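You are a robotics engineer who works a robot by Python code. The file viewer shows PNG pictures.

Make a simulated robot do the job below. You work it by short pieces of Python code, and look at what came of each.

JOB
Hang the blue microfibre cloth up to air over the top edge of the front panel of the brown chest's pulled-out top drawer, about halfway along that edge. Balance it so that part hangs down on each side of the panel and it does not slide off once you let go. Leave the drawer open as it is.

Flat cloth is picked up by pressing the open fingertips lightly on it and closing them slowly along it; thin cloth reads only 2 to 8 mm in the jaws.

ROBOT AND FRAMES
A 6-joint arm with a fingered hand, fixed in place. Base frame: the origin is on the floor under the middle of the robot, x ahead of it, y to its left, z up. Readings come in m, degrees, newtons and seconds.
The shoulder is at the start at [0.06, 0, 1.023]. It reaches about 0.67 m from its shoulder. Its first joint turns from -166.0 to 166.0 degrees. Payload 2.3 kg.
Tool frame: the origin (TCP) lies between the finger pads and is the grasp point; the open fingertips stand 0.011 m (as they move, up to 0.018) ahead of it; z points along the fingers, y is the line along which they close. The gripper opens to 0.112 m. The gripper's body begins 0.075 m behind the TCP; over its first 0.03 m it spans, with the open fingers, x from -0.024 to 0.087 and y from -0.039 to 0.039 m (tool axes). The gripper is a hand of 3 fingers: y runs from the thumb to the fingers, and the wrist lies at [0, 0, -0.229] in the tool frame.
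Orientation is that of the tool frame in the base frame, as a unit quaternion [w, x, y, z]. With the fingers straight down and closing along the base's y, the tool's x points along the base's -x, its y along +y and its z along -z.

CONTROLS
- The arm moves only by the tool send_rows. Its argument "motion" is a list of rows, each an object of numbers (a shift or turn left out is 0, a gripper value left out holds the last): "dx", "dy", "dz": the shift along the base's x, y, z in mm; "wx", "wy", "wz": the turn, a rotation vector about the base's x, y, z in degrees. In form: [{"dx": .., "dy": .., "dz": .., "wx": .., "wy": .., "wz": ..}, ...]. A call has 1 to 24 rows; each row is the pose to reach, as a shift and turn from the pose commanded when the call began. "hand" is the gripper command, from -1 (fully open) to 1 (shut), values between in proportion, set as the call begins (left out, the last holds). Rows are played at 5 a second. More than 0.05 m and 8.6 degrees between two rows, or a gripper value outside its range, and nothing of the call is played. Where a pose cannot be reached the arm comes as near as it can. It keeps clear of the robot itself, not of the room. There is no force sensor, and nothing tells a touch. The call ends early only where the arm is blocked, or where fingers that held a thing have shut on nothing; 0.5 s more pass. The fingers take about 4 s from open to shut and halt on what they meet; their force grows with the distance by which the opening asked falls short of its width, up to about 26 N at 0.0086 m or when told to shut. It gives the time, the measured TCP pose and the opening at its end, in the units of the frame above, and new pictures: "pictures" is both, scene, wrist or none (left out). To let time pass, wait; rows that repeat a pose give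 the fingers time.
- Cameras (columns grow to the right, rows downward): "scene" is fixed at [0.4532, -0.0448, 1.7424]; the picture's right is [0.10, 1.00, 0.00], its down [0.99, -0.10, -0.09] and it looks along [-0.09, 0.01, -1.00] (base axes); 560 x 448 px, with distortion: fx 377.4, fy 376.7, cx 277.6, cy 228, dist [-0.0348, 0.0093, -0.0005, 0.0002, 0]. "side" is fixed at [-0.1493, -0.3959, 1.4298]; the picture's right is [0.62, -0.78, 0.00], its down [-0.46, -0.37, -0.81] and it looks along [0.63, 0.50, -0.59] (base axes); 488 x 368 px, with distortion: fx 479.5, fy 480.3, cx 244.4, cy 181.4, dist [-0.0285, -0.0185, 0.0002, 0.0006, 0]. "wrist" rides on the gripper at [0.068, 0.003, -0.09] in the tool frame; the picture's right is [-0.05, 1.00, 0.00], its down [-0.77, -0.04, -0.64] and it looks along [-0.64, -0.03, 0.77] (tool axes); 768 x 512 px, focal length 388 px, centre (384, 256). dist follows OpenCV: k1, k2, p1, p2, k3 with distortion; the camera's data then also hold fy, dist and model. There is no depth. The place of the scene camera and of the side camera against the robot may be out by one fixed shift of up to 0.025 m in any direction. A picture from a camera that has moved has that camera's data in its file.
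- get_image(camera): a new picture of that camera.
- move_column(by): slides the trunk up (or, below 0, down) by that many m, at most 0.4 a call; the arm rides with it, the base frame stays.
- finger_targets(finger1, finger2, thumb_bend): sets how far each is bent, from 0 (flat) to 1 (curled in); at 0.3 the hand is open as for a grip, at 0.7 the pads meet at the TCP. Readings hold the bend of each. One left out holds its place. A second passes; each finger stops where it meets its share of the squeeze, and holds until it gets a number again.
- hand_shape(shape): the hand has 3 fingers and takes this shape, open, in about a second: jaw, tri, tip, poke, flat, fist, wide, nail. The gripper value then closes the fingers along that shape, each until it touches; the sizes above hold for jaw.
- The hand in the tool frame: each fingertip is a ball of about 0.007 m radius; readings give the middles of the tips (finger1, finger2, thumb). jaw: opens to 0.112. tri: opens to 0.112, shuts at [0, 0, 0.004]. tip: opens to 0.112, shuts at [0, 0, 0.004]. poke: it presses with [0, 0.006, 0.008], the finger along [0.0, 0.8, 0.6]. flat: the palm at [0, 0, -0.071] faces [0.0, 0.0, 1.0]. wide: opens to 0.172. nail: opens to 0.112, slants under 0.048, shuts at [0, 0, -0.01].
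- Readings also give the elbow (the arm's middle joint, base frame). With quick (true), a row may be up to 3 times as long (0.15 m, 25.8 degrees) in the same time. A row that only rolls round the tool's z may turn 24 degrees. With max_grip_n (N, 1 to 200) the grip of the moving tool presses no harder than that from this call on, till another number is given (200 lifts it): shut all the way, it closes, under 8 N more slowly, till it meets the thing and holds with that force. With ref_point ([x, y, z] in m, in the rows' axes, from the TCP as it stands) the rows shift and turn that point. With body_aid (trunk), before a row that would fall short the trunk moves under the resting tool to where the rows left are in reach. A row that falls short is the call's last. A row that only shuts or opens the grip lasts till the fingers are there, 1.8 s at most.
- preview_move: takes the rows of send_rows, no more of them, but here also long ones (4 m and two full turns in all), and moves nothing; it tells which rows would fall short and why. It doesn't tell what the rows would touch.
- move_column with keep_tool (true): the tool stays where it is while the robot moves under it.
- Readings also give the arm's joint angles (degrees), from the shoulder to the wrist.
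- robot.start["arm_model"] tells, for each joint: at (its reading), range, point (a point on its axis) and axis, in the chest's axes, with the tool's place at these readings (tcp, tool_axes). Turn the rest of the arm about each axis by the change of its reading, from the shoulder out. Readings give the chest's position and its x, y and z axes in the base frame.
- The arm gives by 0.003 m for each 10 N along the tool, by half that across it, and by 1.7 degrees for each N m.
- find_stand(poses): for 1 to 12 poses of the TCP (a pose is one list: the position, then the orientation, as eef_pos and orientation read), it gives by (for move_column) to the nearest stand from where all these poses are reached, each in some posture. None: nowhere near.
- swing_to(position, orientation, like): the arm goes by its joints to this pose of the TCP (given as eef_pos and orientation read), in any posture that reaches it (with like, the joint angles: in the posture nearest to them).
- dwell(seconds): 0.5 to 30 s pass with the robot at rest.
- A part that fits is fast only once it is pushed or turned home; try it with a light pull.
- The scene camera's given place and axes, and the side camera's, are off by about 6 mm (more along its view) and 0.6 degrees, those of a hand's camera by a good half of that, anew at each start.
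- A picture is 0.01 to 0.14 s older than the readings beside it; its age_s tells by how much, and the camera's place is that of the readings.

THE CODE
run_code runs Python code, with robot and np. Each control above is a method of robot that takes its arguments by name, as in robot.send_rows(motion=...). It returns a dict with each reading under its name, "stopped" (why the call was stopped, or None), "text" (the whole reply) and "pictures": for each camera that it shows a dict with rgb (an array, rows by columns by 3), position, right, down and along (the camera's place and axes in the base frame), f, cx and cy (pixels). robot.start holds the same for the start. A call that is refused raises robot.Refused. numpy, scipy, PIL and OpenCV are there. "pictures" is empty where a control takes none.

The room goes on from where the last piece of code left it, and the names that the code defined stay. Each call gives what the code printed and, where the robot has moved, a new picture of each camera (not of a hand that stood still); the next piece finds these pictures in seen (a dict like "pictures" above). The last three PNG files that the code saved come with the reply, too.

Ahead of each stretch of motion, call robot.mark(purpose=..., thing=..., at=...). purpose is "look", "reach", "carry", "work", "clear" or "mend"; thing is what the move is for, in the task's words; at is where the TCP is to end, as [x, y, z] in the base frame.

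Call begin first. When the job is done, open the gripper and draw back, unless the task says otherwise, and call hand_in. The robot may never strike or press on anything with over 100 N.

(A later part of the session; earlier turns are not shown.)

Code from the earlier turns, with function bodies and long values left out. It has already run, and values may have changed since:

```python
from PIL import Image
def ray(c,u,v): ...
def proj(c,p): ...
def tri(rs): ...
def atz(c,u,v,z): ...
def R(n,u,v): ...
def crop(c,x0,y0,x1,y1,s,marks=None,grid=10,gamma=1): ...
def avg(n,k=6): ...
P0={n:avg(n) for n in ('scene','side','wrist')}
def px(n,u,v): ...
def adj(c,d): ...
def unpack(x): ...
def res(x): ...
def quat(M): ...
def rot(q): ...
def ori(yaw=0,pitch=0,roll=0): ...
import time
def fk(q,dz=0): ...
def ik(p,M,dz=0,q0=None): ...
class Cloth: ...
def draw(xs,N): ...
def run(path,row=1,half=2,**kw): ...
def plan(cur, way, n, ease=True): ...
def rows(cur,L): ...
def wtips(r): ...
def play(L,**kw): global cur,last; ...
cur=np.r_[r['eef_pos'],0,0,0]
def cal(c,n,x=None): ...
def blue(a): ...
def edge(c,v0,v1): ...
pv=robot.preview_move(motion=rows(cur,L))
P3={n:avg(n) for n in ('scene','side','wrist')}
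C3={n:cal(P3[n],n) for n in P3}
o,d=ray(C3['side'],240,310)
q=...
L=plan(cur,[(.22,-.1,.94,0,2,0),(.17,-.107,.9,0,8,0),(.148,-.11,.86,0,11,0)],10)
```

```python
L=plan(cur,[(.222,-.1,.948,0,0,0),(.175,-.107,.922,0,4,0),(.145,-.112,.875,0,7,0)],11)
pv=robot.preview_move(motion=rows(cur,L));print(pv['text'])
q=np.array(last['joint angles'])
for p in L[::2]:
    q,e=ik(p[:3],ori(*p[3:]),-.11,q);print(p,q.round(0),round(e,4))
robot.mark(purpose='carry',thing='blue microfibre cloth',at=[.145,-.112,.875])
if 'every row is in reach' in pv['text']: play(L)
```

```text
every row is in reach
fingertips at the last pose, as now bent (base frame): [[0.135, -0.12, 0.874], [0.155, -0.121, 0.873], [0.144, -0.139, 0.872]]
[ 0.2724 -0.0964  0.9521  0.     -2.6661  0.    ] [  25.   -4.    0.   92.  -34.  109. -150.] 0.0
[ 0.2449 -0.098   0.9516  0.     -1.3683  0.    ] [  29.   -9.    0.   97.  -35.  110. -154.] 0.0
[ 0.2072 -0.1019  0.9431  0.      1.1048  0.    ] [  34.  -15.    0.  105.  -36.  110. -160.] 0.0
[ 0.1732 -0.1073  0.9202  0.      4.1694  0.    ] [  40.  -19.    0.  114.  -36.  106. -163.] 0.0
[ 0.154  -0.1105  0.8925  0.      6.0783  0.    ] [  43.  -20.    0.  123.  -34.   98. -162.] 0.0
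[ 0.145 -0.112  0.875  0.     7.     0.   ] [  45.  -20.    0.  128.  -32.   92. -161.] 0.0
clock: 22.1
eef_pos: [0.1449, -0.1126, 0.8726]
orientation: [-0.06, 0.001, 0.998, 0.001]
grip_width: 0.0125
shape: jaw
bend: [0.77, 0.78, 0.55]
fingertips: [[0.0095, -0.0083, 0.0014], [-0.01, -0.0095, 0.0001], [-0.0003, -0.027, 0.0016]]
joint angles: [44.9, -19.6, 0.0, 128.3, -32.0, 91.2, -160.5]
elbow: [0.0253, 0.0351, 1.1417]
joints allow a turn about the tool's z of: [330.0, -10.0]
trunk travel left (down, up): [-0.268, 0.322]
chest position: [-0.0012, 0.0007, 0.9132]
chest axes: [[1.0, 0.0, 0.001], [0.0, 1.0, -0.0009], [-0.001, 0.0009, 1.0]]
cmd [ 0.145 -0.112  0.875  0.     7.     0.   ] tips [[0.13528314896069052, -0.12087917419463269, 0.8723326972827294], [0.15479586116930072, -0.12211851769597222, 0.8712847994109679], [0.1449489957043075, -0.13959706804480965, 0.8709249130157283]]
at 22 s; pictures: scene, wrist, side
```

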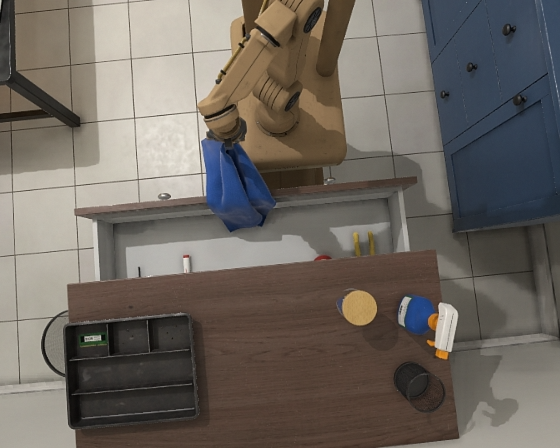

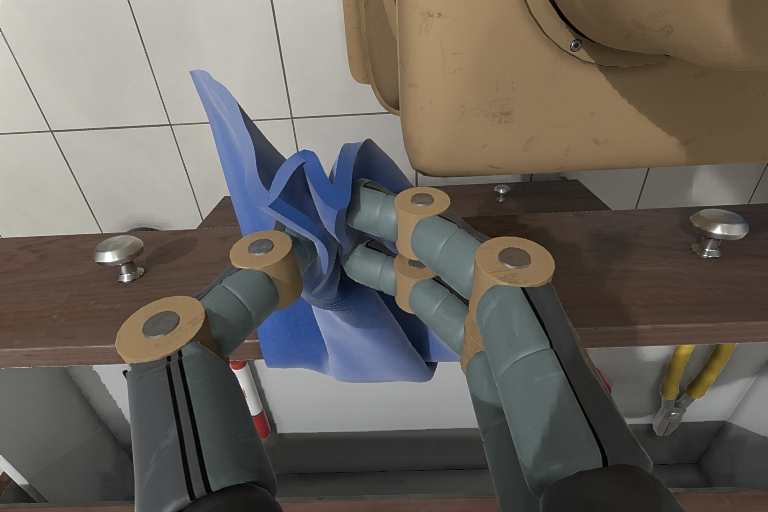

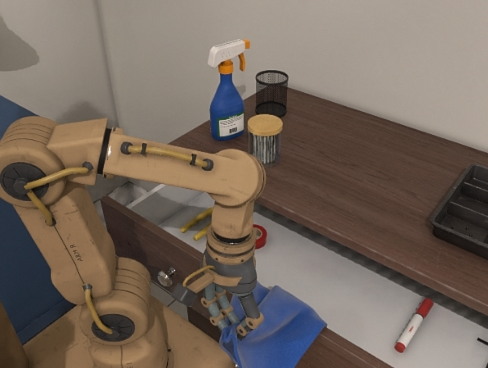

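```python
time.sleep(2)
P4={n:avg(n) for n in ('scene','side','wrist')};r4=last;C4={n:cal(P4[n],n) for n in P4}
edgeM=[(x,y,.793) for y in np.arange(-.25,.06,.05) for x in (.265,.282)]
crop(P4['scene'],170,110,310,250,9,proj(C4['scene'],edgeM),gamma=.7).save('a.png')
crop(P4['side'],170,250,370,368,7,proj(C4['side'],edgeM),gamma=.7).save('b.png')
crop(P4['wrist'],130,40,560,440,3,proj(C4['wrist'],edgeM),grid=50,gamma=.7).save('c.png')
```

```text
at 22 s; pictures: a.png, b.png, c.png
```

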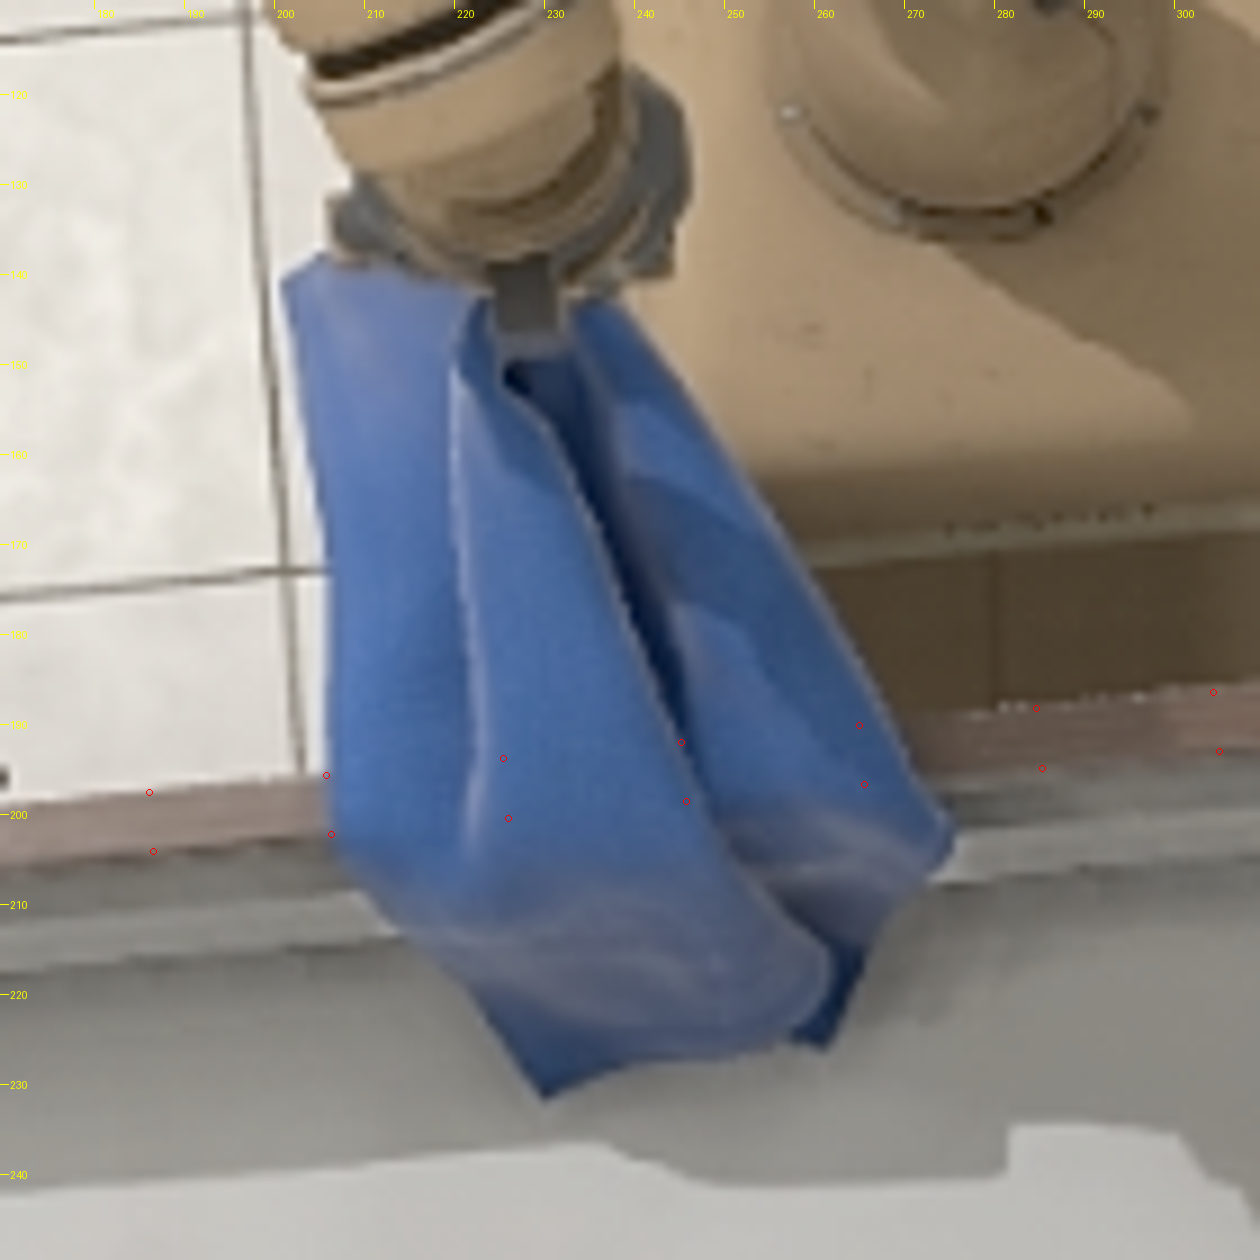

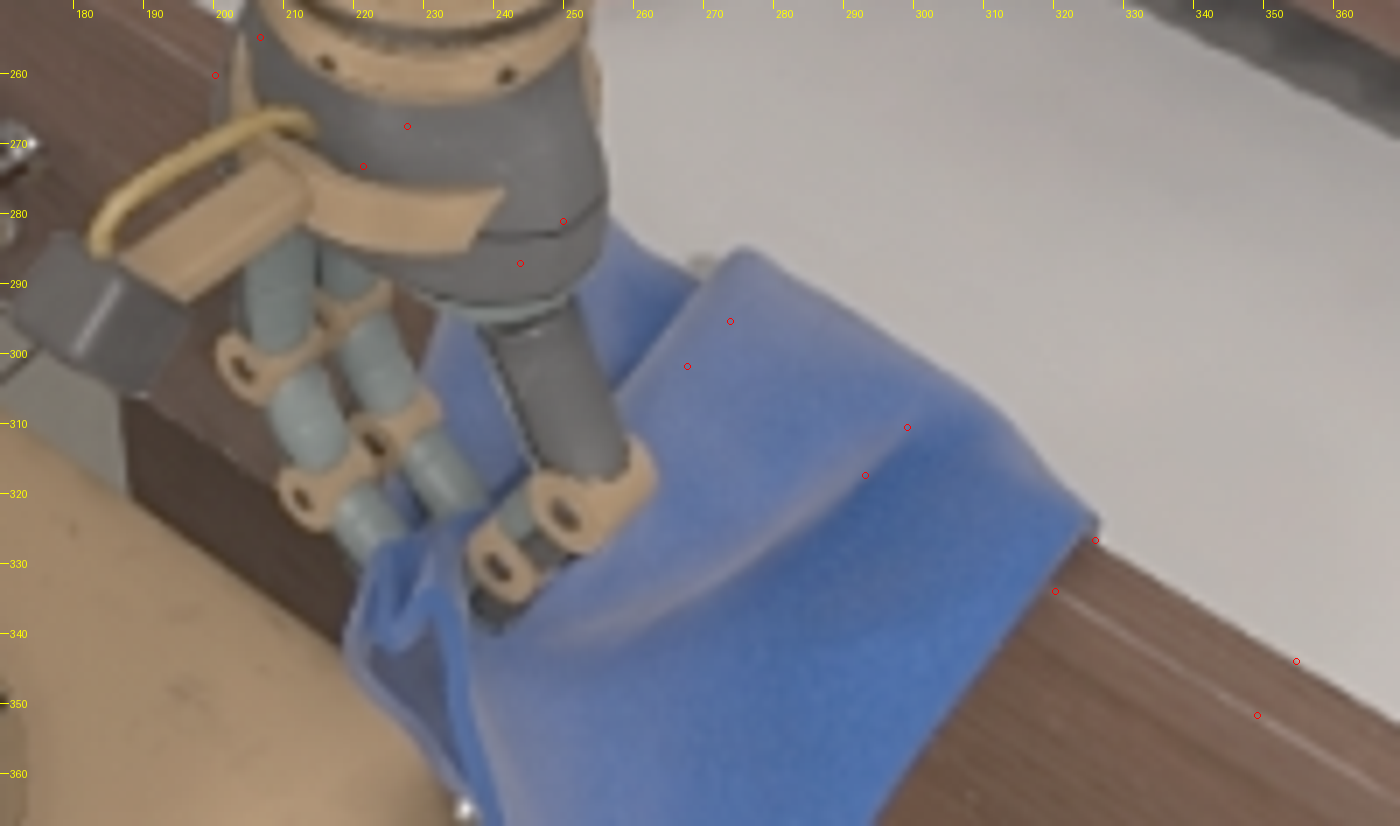

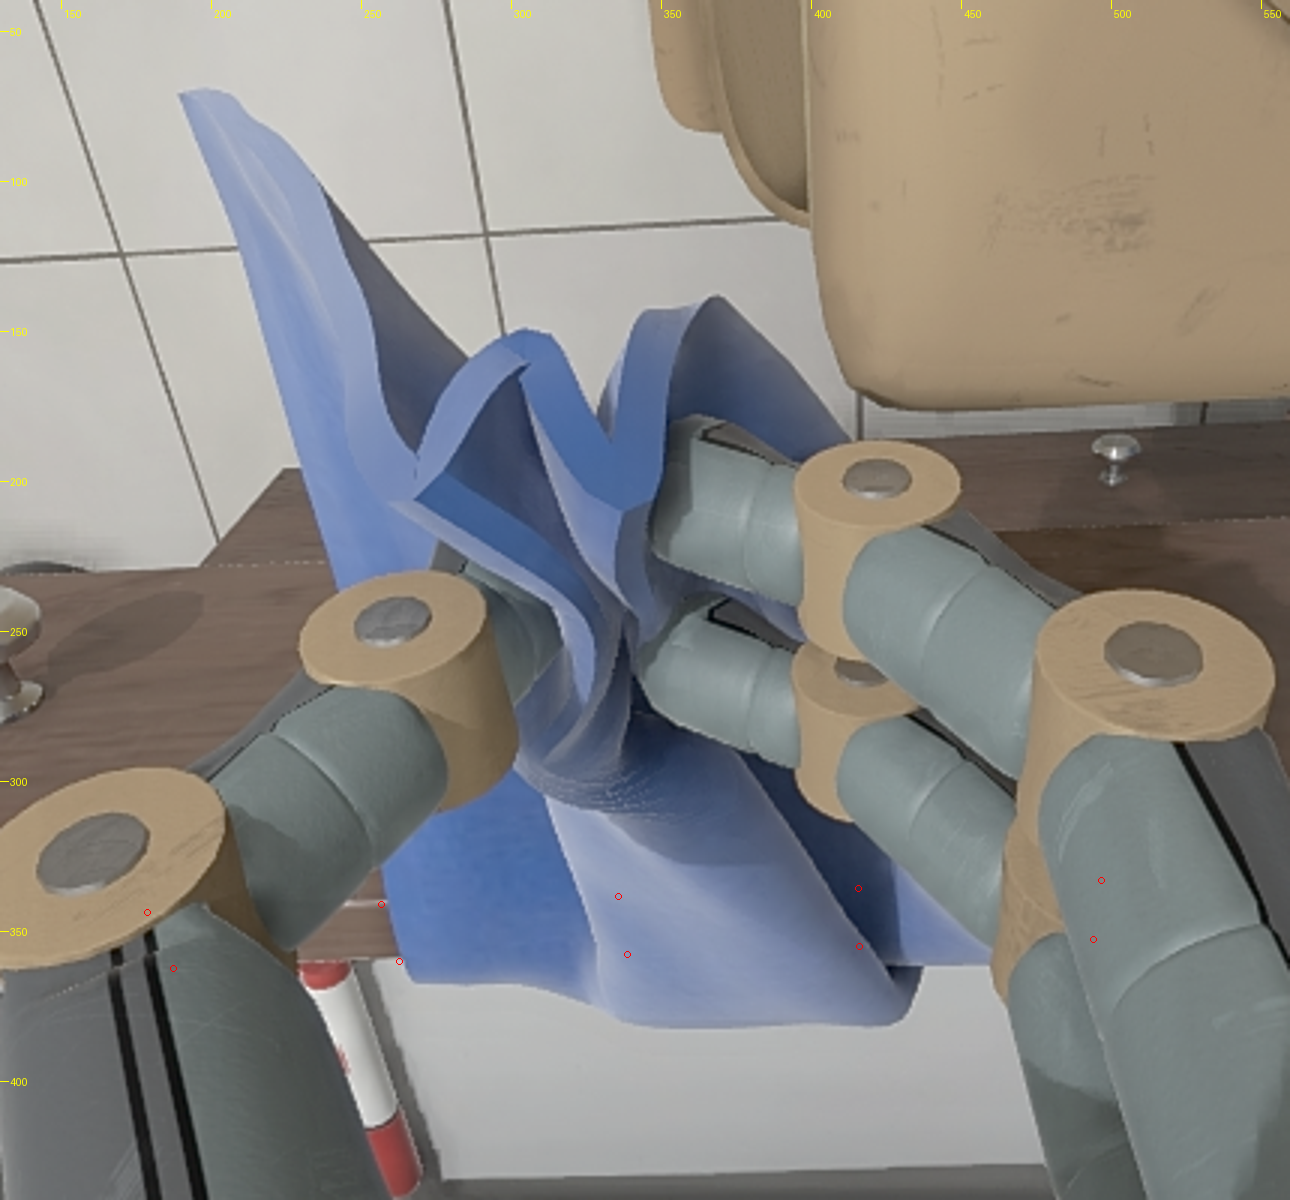

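```python
L=plan(cur,[(.135,-.112,.842,0,9,0),(.133,-.112,.81,0,11,0)],5)
pv=robot.preview_move(motion=rows(cur,L));print(pv['text'])
q,e=ik(L[-1][:3],ori(*L[-1][3:]),-.205,last['joint angles']);print(q.round(0),e)
if 'every row is in reach' in pv['text'] and e<1e-4:
    robot.mark(purpose='carry',thing='blue microfibre cloth',at=[.18,-.09,.705])
    play(L)
    if not last['stopped']:
        last=robot.move_column(by=-.095,keep_tool=True);print(last['text'])
        L=plan(cur,[(.146,-.105,.752,0,8,0),(.18,-.09,.705,0,4,0)],8)
        pv=robot.preview_move(motion=rows(cur,L));print(pv['text'])
```

```text
every row is in reach
fingertips at the last pose, as now bent (base frame): [[0.123, -0.12, 0.81], [0.143, -0.121, 0.807], [0.132, -0.139, 0.807]]
[  44.  -20.    0.  121.  -41.  106. -166.] 4.139085113449353e-07
clock: 23.4
eef_pos: [0.1331, -0.1128, 0.8092]
orientation: [-0.094, 0.001, 0.996, 0.001]
grip_width: 0.0125
shape: jaw
bend: [0.77, 0.78, 0.55]
fingertips: [[0.0095, -0.0083, 0.0014], [-0.01, -0.0095, 0.0001], [-0.0003, -0.027, 0.0016]]
joint angles: [44.4, -12.3, 0.0, 141.3, -27.7, 69.6, -148.6]
elbow: [0.0442, 0.0105, 1.1417]
joints allow a turn about the tool's z of: [320.0, -20.0]
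trunk travel left (down, up): [-0.268, 0.322]
chest position: [-0.0011, 0.0006, 0.9132]
chest axes: [[1.0, 0.0, 0.0009], [0.0, 1.0, -0.0008], [-0.0009, 0.0008, 1.0]]
cmd [ 0.133 -0.112  0.81   0.    11.     0.   ] tips [[0.1234877604525735, -0.12107979405587628, 0.8095871192002031], [0.14288400985558333, -0.12231776882542308, 0.807213740265813], [0.13303655458238664, -0.1397969478065732, 0.8075234607645071]]
clock: 25.4
eef_pos: [0.1331, -0.1137, 0.811]
orientation: [-0.096, 0.0, 0.995, 0.002]
grip_width: 0.0125
shape: jaw
bend: [0.77, 0.78, 0.55]
fingertips: [[0.0095, -0.0083, 0.0014], [-0.01, -0.0095, 0.0001], [-0.0003, -0.027, 0.0016]]
joint angles: [44.1, -19.6, 0.0, 120.4, -41.1, 105.8, -166.7]
elbow: [0.0252, 0.0334, 1.0459]
trunk travel left (down, up): [-0.173, 0.417]
chest position: [-0.0, 0.0007, 0.8208]
chest axes: [[1.0, 0.0, 0.001], [0.0, 1.0, -0.001], [-0.001, 0.001, 1.0]]
every row is in reach
fingertips at the last pose, as now bent (base frame): [[0.17, -0.099, 0.705], [0.19, -0.1, 0.704], [0.18, -0.118, 0.703]]
at 26 s; pictures: scene, wrist, side
```

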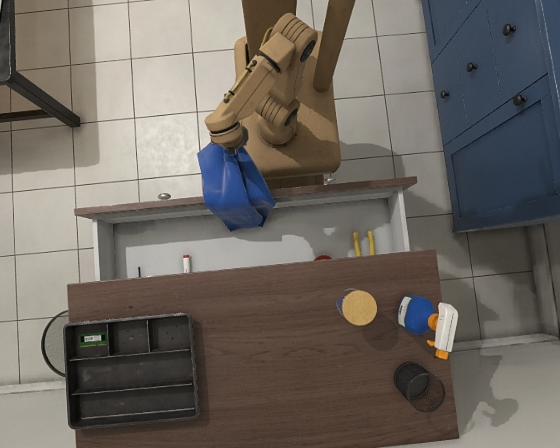

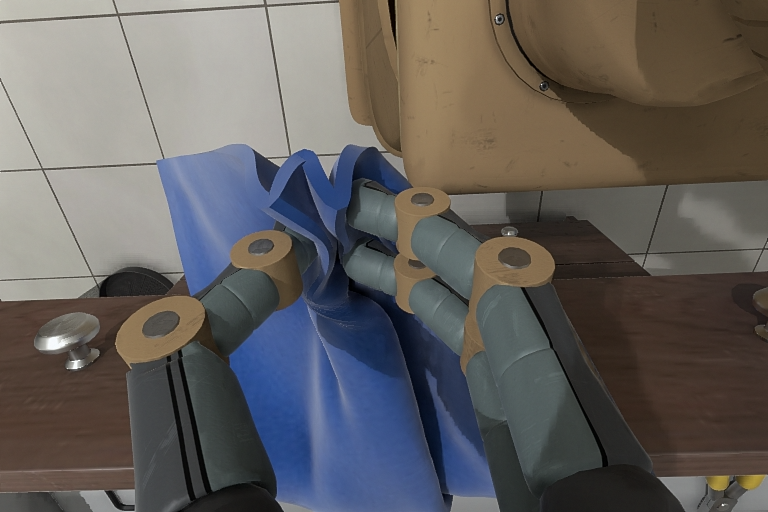

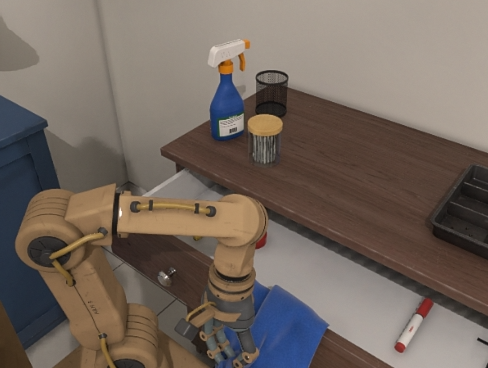

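```python
L=plan(cur,[(.143,-.106,.752,0,8,0),(.178,-.092,.703,0,4,0)],8)
pv=robot.preview_move(motion=rows(cur,L));print(pv['text'])
robot.mark(purpose='carry',thing='blue microfibre cloth',at=[.178,-.092,.703])
if 'every row is in reach' in pv['text']: play(L)
P5={n:avg(n) for n in ('scene','side','wrist')};C5={n:cal(P5[n],n) for n in P5}
crop(P5['scene'],170,110,310,250,9,proj(C5['scene'],edgeM),gamma=.7).save('a.png')
crop(P5['side'],170,250,370,368,7,proj(C5['side'],edgeM),gamma=.7).save('b.png')
```

```text
every row is in reach
fingertips at the last pose, as now bent (base frame): [[0.168, -0.101, 0.703], [0.188, -0.102, 0.702], [0.178, -0.12, 0.701]]
clock: 27.5
eef_pos: [0.1769, -0.0936, 0.7032]
orientation: [-0.036, 0.001, 0.999, -0.002]
grip_width: 0.0125
shape: jaw
bend: [0.77, 0.78, 0.55]
fingertips: [[0.0095, -0.0083, 0.0014], [-0.01, -0.0095, 0.0001], [-0.0003, -0.027, 0.0016]]
joint angles: [34.6, -10.6, 0.0, 142.7, -19.3, 60.0, -138.5]
elbow: [0.0516, 0.0061, 1.0486]
joints allow a turn about the tool's z of: [310.0, -30.0]
trunk travel left (down, up): [-0.173, 0.417]
chest position: [0.0001, 0.0006, 0.8209]
chest axes: [[1.0, 0.0, 0.0009], [0.0, 1.0, -0.0009], [-0.0009, 0.0009, 1.0]]
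cmd [ 0.178 -0.092  0.703  0.     4.     0.   ] tips [[0.1673084861233141, -0.10188505116571367, 0.7025211857876799], [0.18684921835441137, -0.1031217325693334, 0.7024191907951751], [0.17703395670177785, -0.12060665564564066, 0.7016924833533807]]
at 28 s; pictures: scene, wrist, side, a.png, b.png
```

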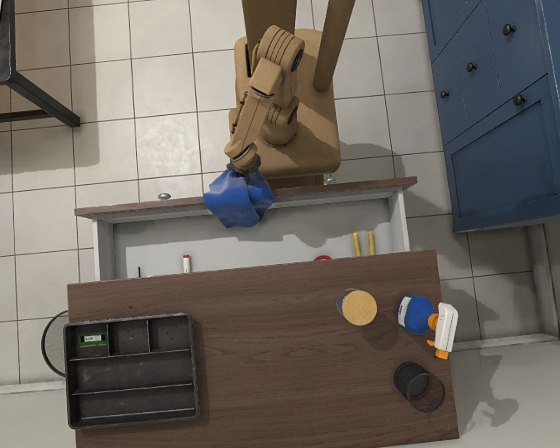

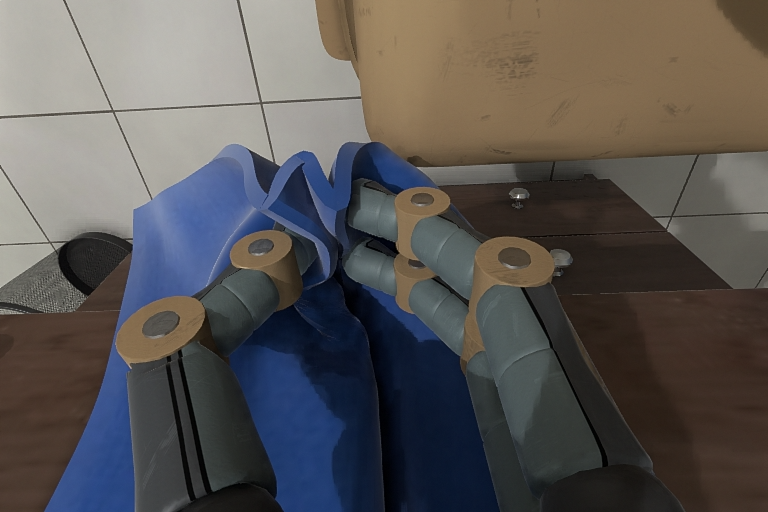

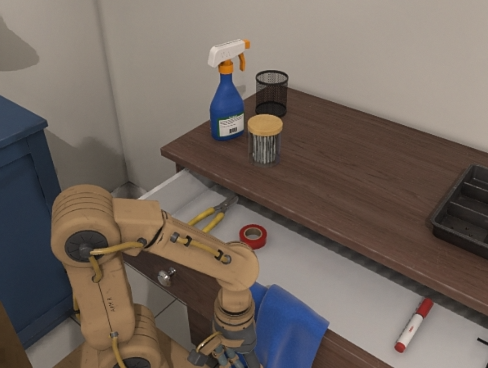

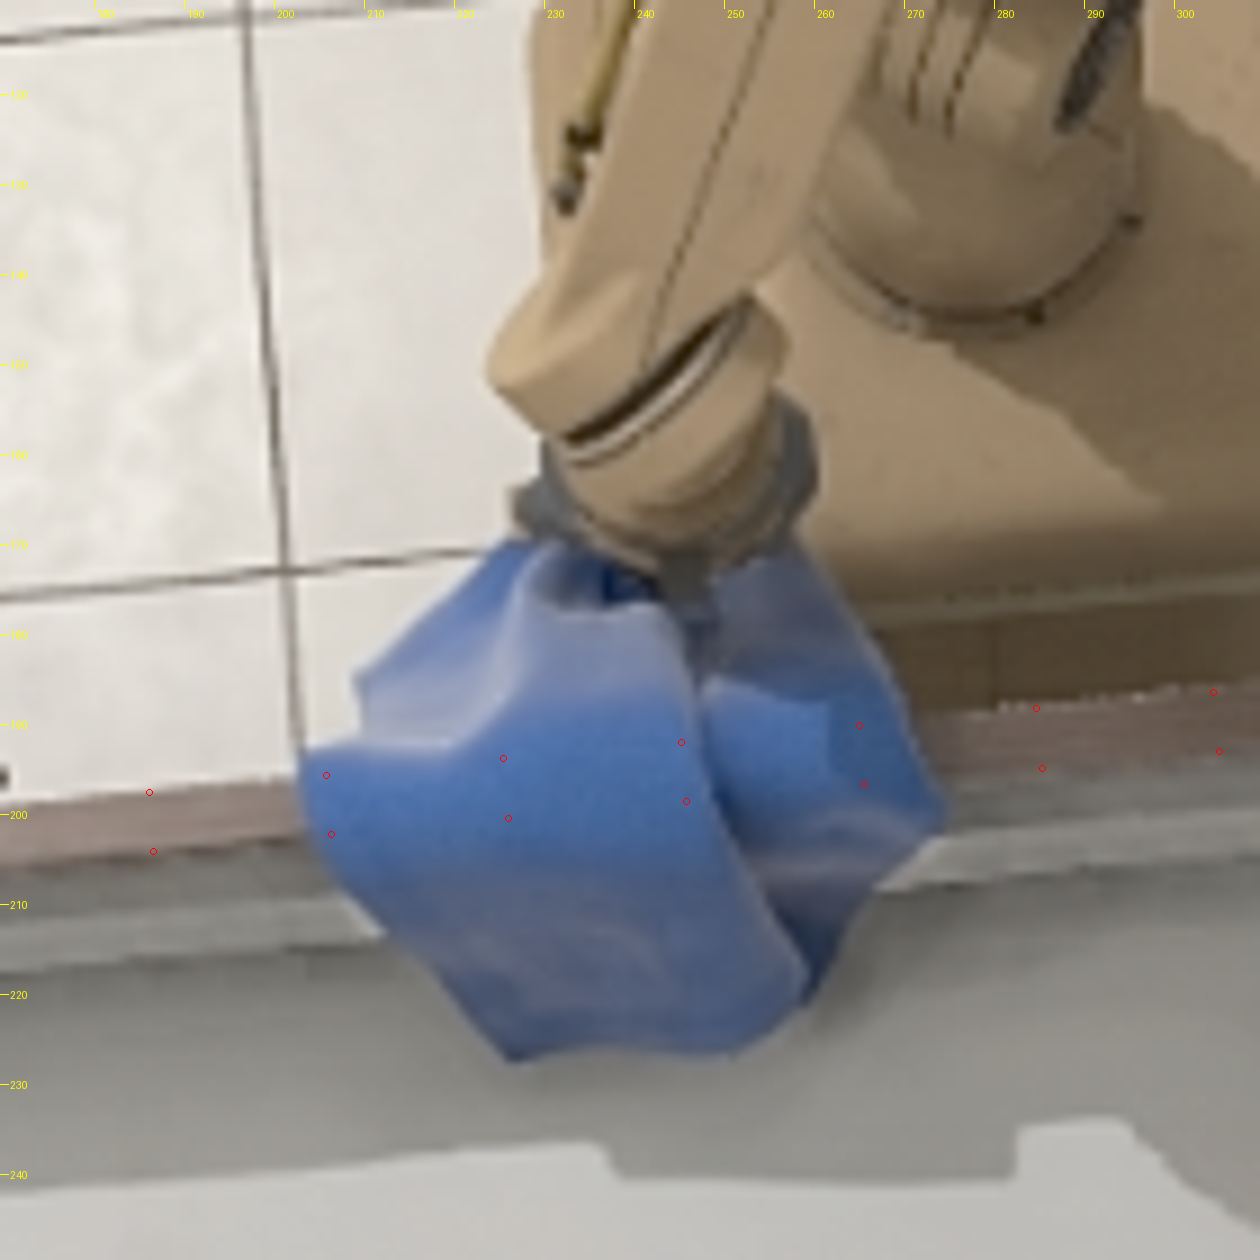

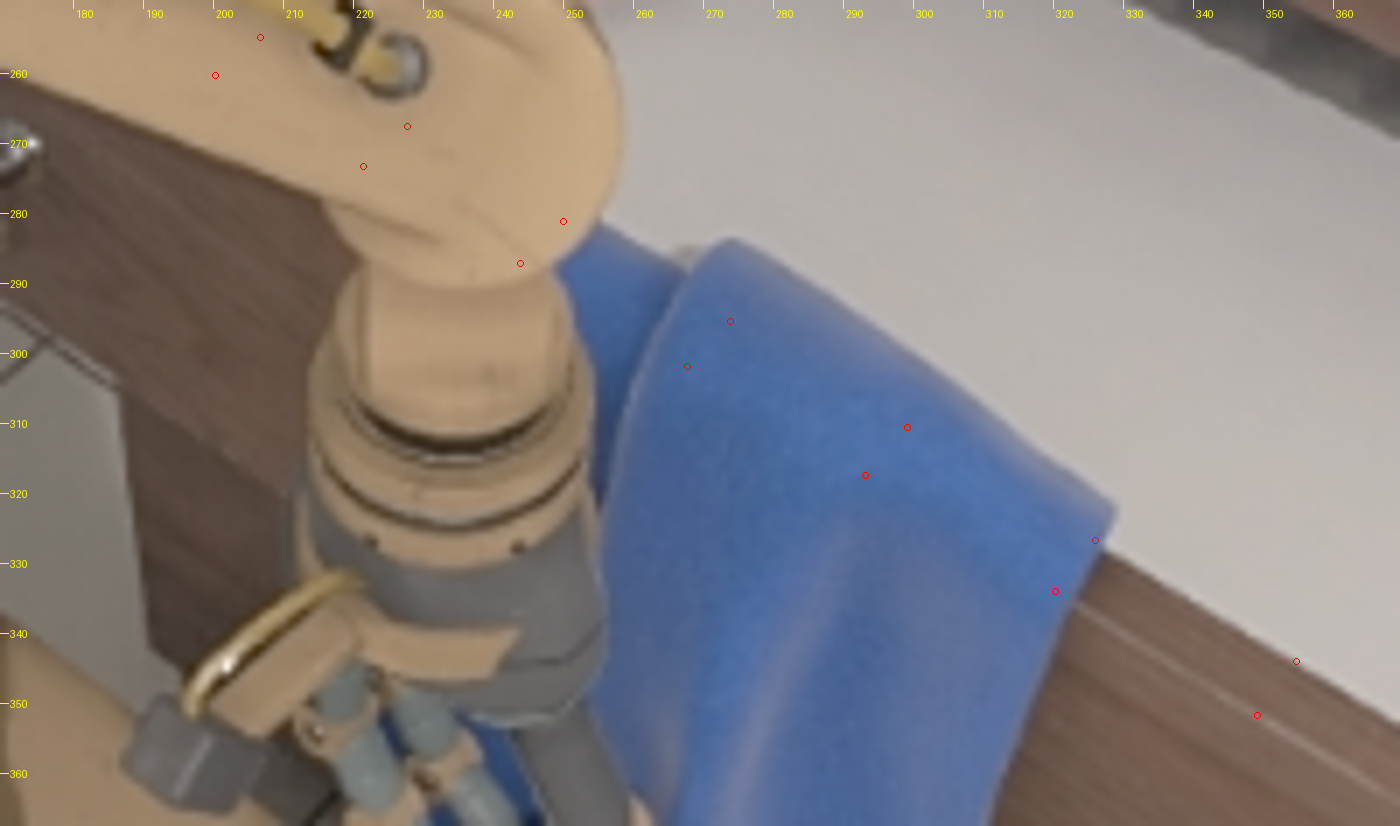

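```python
robot.mark(purpose='clear',thing='blue microfibre cloth',at=[.178,-.092,.703])
play([cur.copy()]*3,hand=-.3);
```

```text
clock: 29.7
eef_pos: [0.1767, -0.0937, 0.7034]
orientation: [-0.036, 0.001, 0.999, -0.002]
grip_width: 0.073
shape: jaw
bend: [0.44, 0.44, 0.44]
fingertips: [[0.0095, 0.043, 0.005], [-0.0097, 0.0434, 0.0041], [0.0001, -0.0447, 0.0039]]
joint angles: [34.7, -10.7, 0.0, 142.8, -19.3, 59.9, -138.7]
elbow: [0.0497, 0.007, 1.0508]
joints allow a turn about the tool's z of: [310.0, -30.0]
trunk travel left (down, up): [-0.173, 0.417]
chest position: [-0.0, 0.0007, 0.8209]
chest axes: [[1.0, 0.0, 0.001], [0.0, 1.0, -0.0009], [-0.001, 0.0009, 1.0]]
cmd [ 0.178 -0.092  0.703  0.     4.     0.   ] tips [[0.16694452667962237, -0.050699700791152234, 0.6989217181592752], [0.18616021322883372, -0.05033732585344571, 0.6984358428182872], [0.17623659714480708, -0.13841465262753402, 0.6996993111191612]]
at 30 s; pictures: scene, wrist, side
```

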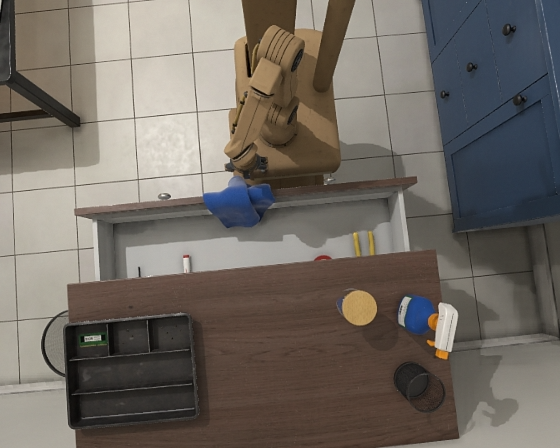

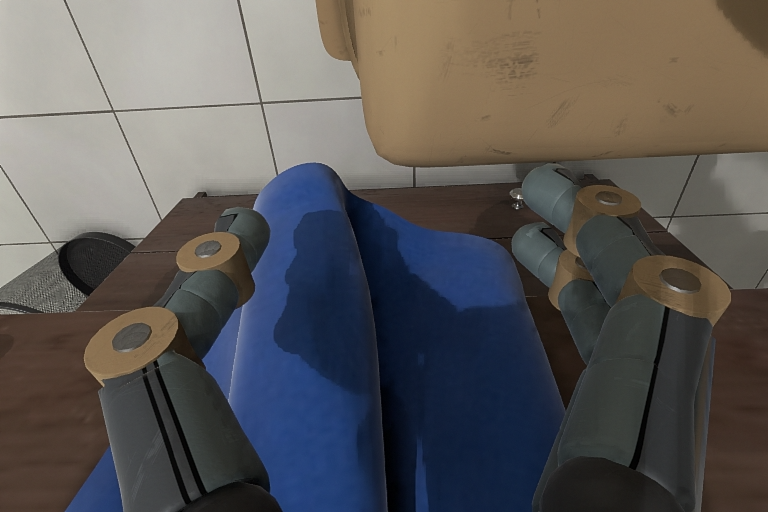

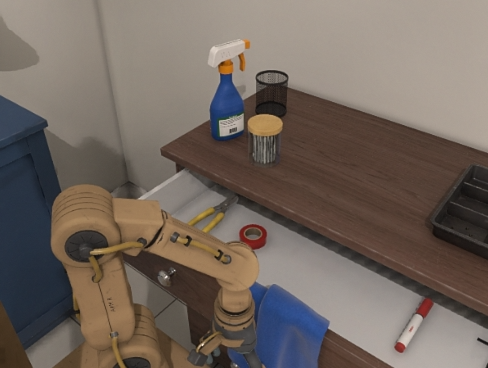

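```python
L=plan(cur,[(.178,-.094,.79,0,5,0),(.21,-.065,.88,-12,2,0),(.295,.075,.925,-60,-4,0)],16)
pv=robot.preview_move(motion=rows(cur,L));print(pv['text'])
q=np.array(last['joint angles']);ok=True
for p in L:
    q,e=ik(p[:3],ori(*p[3:]),-.203,q);print(p,q.round(0),round(e,4));ok&=e<1e-4
if ok and 'every row is in reach' in pv['text']:
    robot.mark(purpose='clear',thing='blue microfibre cloth',at=[.295,.075,.925])
    play(L,hand=-1)
```

```text
every row is in reach
fingertips at the last pose, as now bent (base frame): [[0.328, 0.105, 0.922], [0.338, 0.087, 0.924], [0.256, 0.052, 0.918]]
[ 0.1773 -0.0928  0.713   0.2186  4.2136  0.    ] [  35.  -12.    0.  141.  -20.   64. -140.] 0.0
[ 0.1764 -0.0937  0.7273  0.497   4.5044  0.    ] [  35.  -14.    0.  139.  -22.   70. -143.] 0.0
[ 0.1757 -0.0947  0.7458  0.7175  4.8164  0.    ] [  35.  -16.    0.  135.  -25.   77. -146.] 0.0
[ 0.176  -0.095   0.768   0.6322  5.0333  0.    ] [  35.  -18.    0.  130.  -28.   85. -149.] 0.0
[ 0.1785 -0.0937  0.7935 -0.1644  4.9664  0.    ] [  34.  -19.    0.  124.  -31.   95. -152.] 0.0
[ 0.1846 -0.0896  0.8214 -2.1337  4.439   0.    ] [  32.  -19.    0.  116.  -35.  104. -153.] 0.0
[ 0.1942 -0.0816  0.8493 -5.5153  3.5026  0.    ] [  29.  -18.    0.  108.  -39.  114. -151.] 0.0
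[  0.2063  -0.0693   0.8741 -10.3864   2.3348   0.    ] [  24.  -16.    0.  100.  -43.  122. -146.] 0.0
[  0.2199  -0.0523   0.893  -16.6524   1.1568   0.    ] [  18.  -14.    0.   93.  -47.  129. -137.] 0.0
[  0.2339  -0.0317   0.9059 -23.9175   0.0644   0.    ] [  10.  -12.    0.   87.  -49.  133. -125.] 0.0
[  0.2477  -0.0093   0.9141 -31.6167  -0.9268   0.    ] [   3.  -10.    0.   82.  -51.  135. -112.] 0.0
[  0.2607   0.013    0.919  -39.1852  -1.8052   0.    ] [ -4.  -7.   0.  78. -51. 136. -98.] 0.0
[  0.2723   0.0336   0.9218 -46.1282  -2.5605   0.    ] [-10.  -3.   0.  74. -52. 137. -86.] 0.0
[  0.282    0.0513   0.9234 -52.0633  -3.1832   0.    ] [-14.  -0.   0.  70. -53. 137. -76.] 0.0
[  0.2897   0.0652   0.9244 -56.734   -3.665    0.    ] [-17.   2.   0.  67. -54. 138. -69.] 0.0
[  0.295   0.075   0.925 -60.     -4.      0.   ] [-19.   4.   0.  64. -54. 138. -64.] 0.0
clock: 34.8
eef_pos: [0.2937, 0.0737, 0.923]
orientation: [0.029, 0.5, 0.865, 0.017]
grip_width: 0.1122
shape: jaw
bend: [0.29, 0.3, 0.29]
fingertips: [[0.0098, 0.0628, 0.0046], [-0.0099, 0.0622, 0.0054], [0.0004, -0.0638, 0.0052]]
joint angles: [-18.2, 4.2, 0.0, 63.9, -54.2, 138.9, -65.2]
elbow: [0.1042, 0.0149, 1.0469]
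joints allow a turn about the tool's z of: [230.0, -100.0]
trunk travel left (down, up): [-0.173, 0.417]
chest position: [0.0003, 0.0011, 0.8209]
chest axes: [[1.0, 0.0, 0.0007], [0.0, 1.0, -0.0014], [-0.0007, 0.0014, 1.0]]
cmd [  0.295   0.075   0.925 -60.     -4.      0.   ] tips [[0.3434239377398422, 0.11353743954850878, 0.9217556423893412], [0.352769451296086, 0.09616737345587903, 0.921576253683626], [0.23869064056316325, 0.04220624032500964, 0.914069519840297]]
at 35 s; pictures: scene, wrist, side
```

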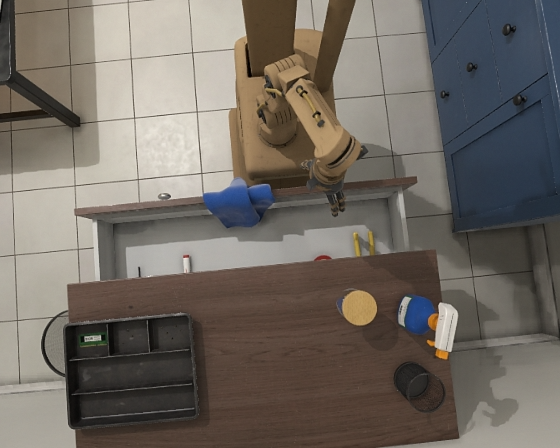

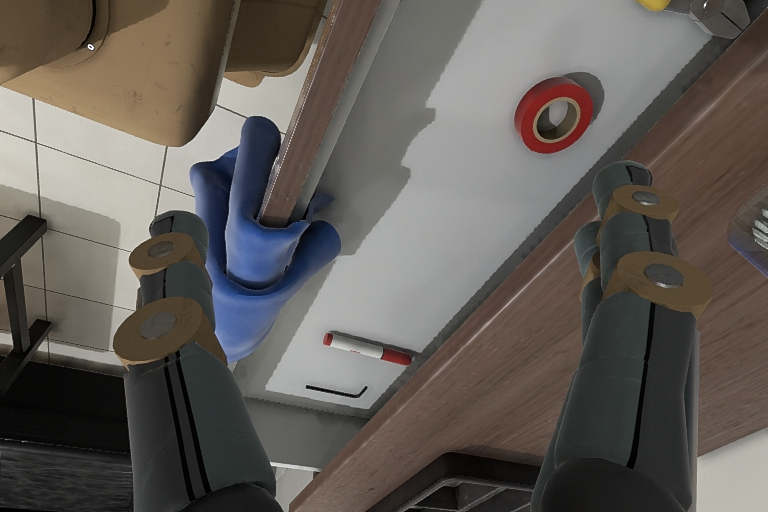

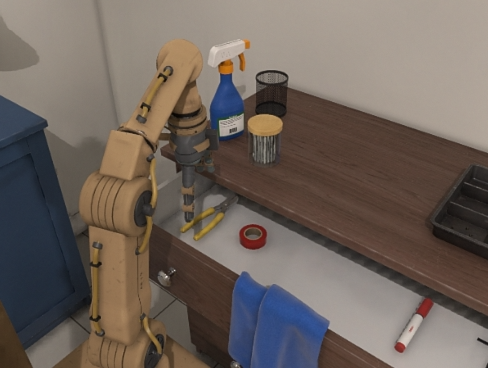

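```python
P6={n:avg(n) for n in ('scene','side','wrist')}
print(robot.dwell(seconds=4)['clock'])
P7={n:avg(n) for n in ('scene','side','wrist')};C7={n:cal(P7[n],n) for n in P7}
def trio(n,box,s,A,B,grid=10):
    dd=dict(rgb=np.clip(128+3*(B[n]['rgb'].astype(int)-A[n]['rgb']),0,255).astype(np.uint8))
    return Image.fromarray(np.hstack([crop(A[n],*box,s,gamma=.7,grid=grid),crop(B[n],*box,s,gamma=.7,grid=grid),crop(dd,*box,s,grid=grid)]))
trio('scene',(195,165,285,240),7,P6,P7).save('a.png')
trio('wrist',(180,100,370,380),3,P6,P7,20).save('b.png')
trio('scene',(40,160,480,448),1,P0,P7,0).save('c.png')
print([atz(C7['scene'],*uv,.797) for uv in [(203,198),(271,193)]])
```

```text
38.8
[array([ 0.2711, -0.2067,  0.797 ]), array([ 0.2745, -0.0355,  0.797 ])]
at 39 s; pictures: scene, wrist, side, a.png, b.png, c.png
```

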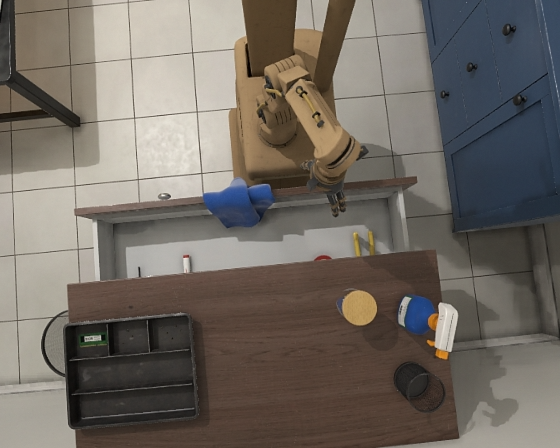

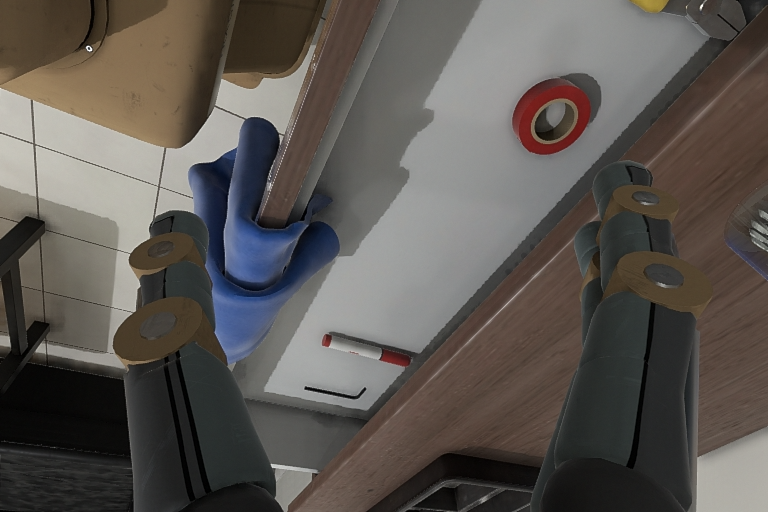

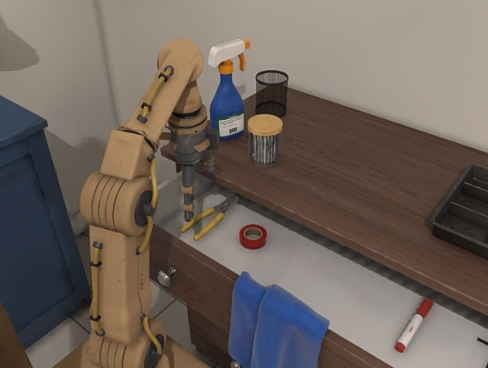

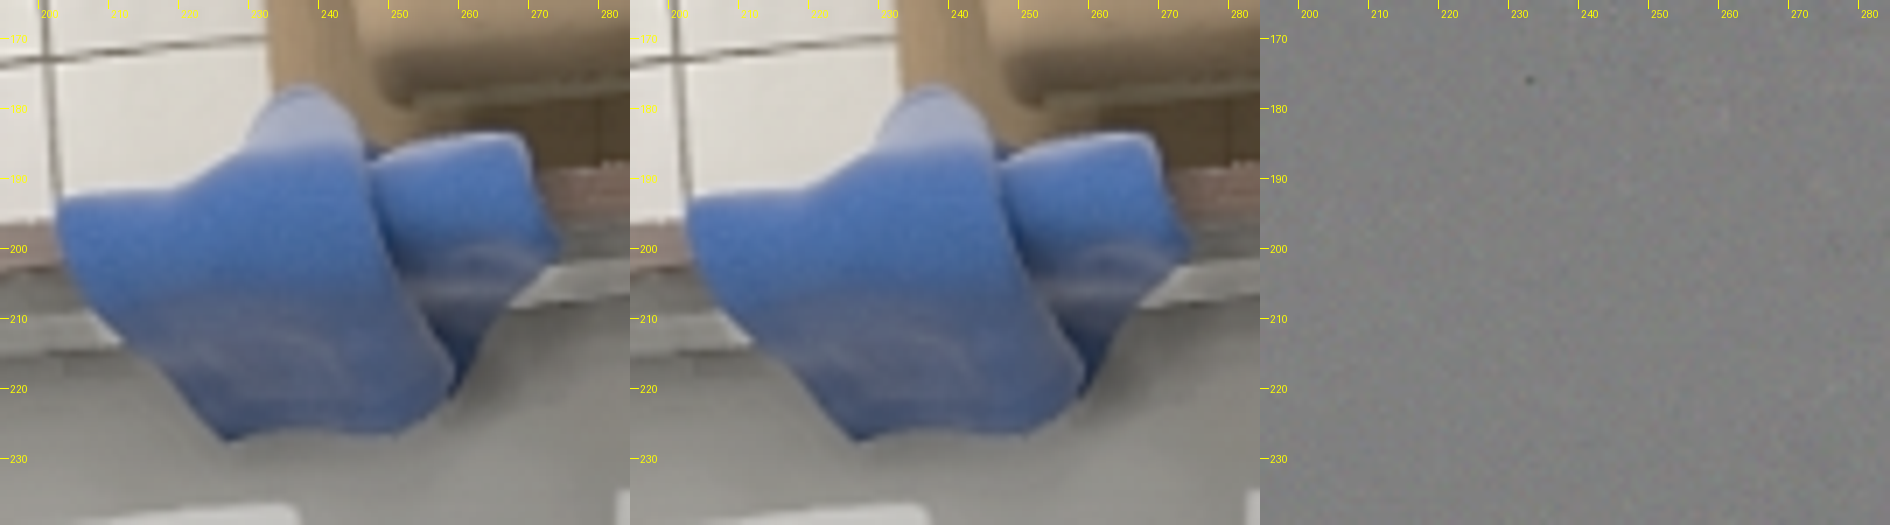

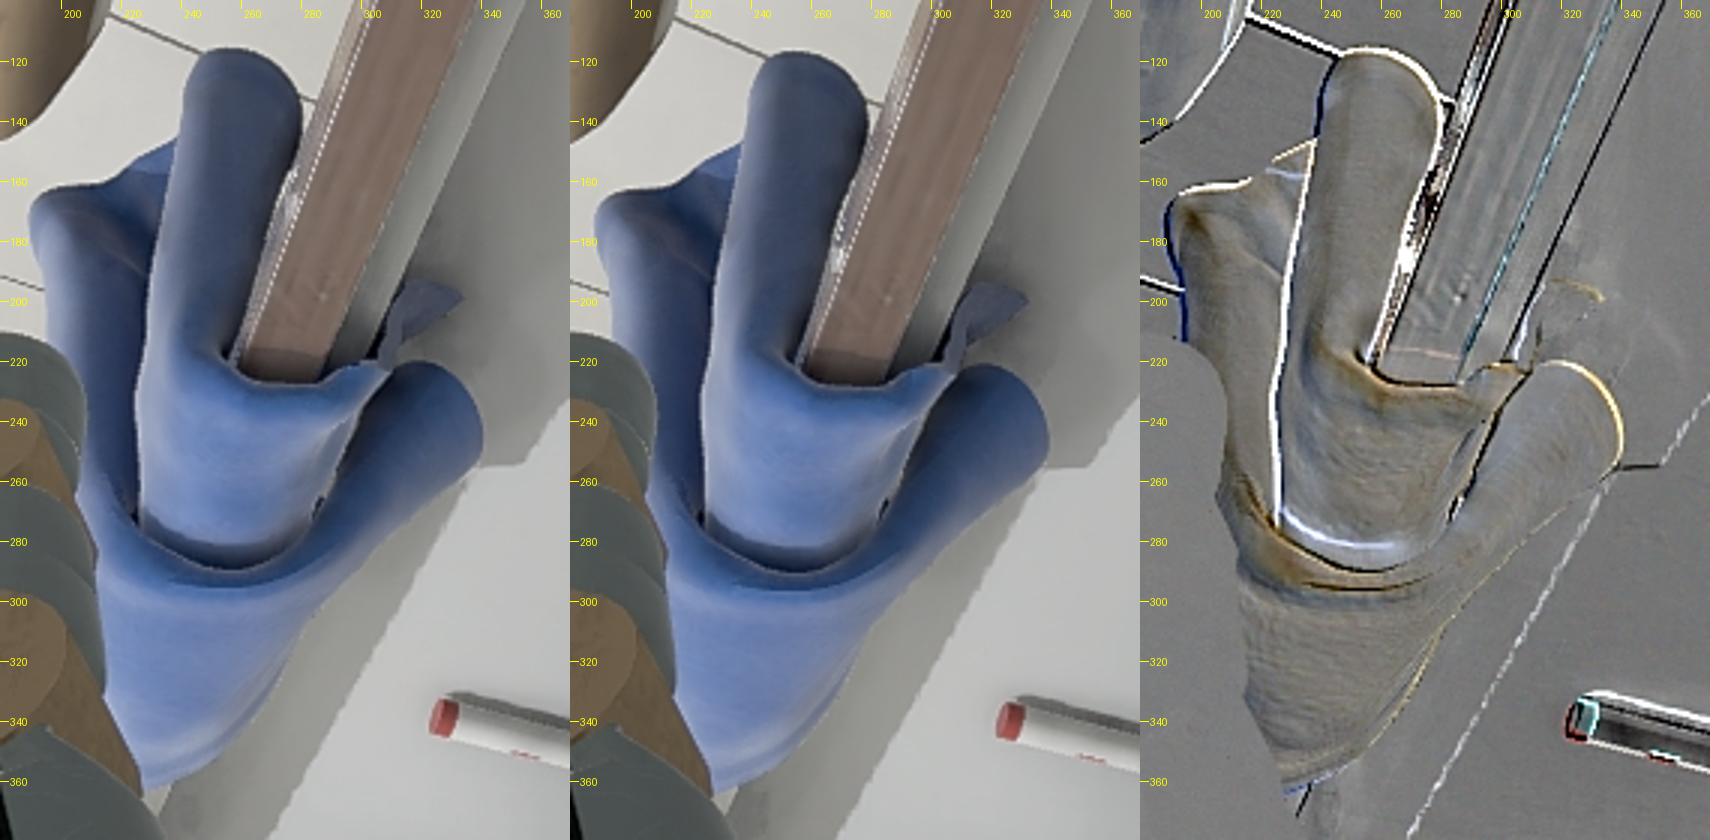

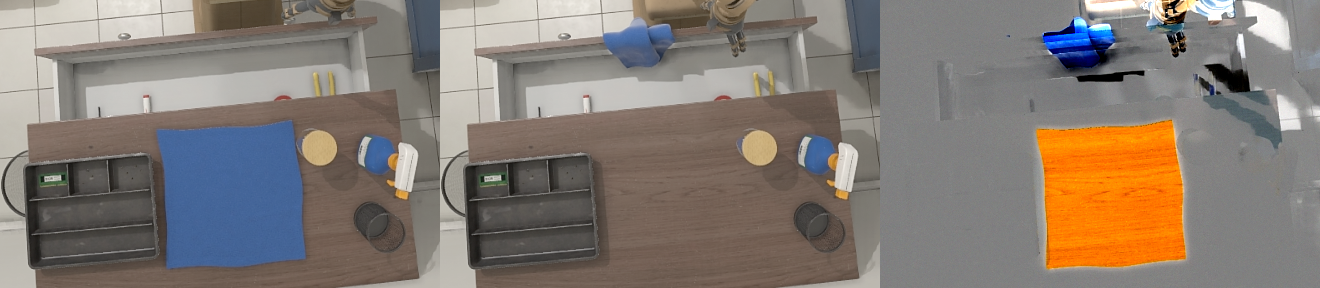

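```python
print('inner corner',tri([ray(C7['wrist'],331,199),ray(C7['scene'],259,221)]))
print('inner fold',tri([ray(C7['wrist'],336,238),ray(C7['scene'],253,226)]))
print('outer fold',tri([ray(C7['wrist'],189,168),ray(C7['scene'],238,177.5)]))
```

```text
inner corner (array([ 0.3281, -0.0768,  0.6725]), [0.0003, 0.0003])
inner fold (array([ 0.3432, -0.0935,  0.7092]), [0.0016, 0.0016])
outer fold (array([ 0.1879, -0.1286,  0.6319]), [0.0005, 0.0005])
at 39 s; pictures: none, as the robot has not moved
```

Request:
hand_in()

```text
Handed in.
```

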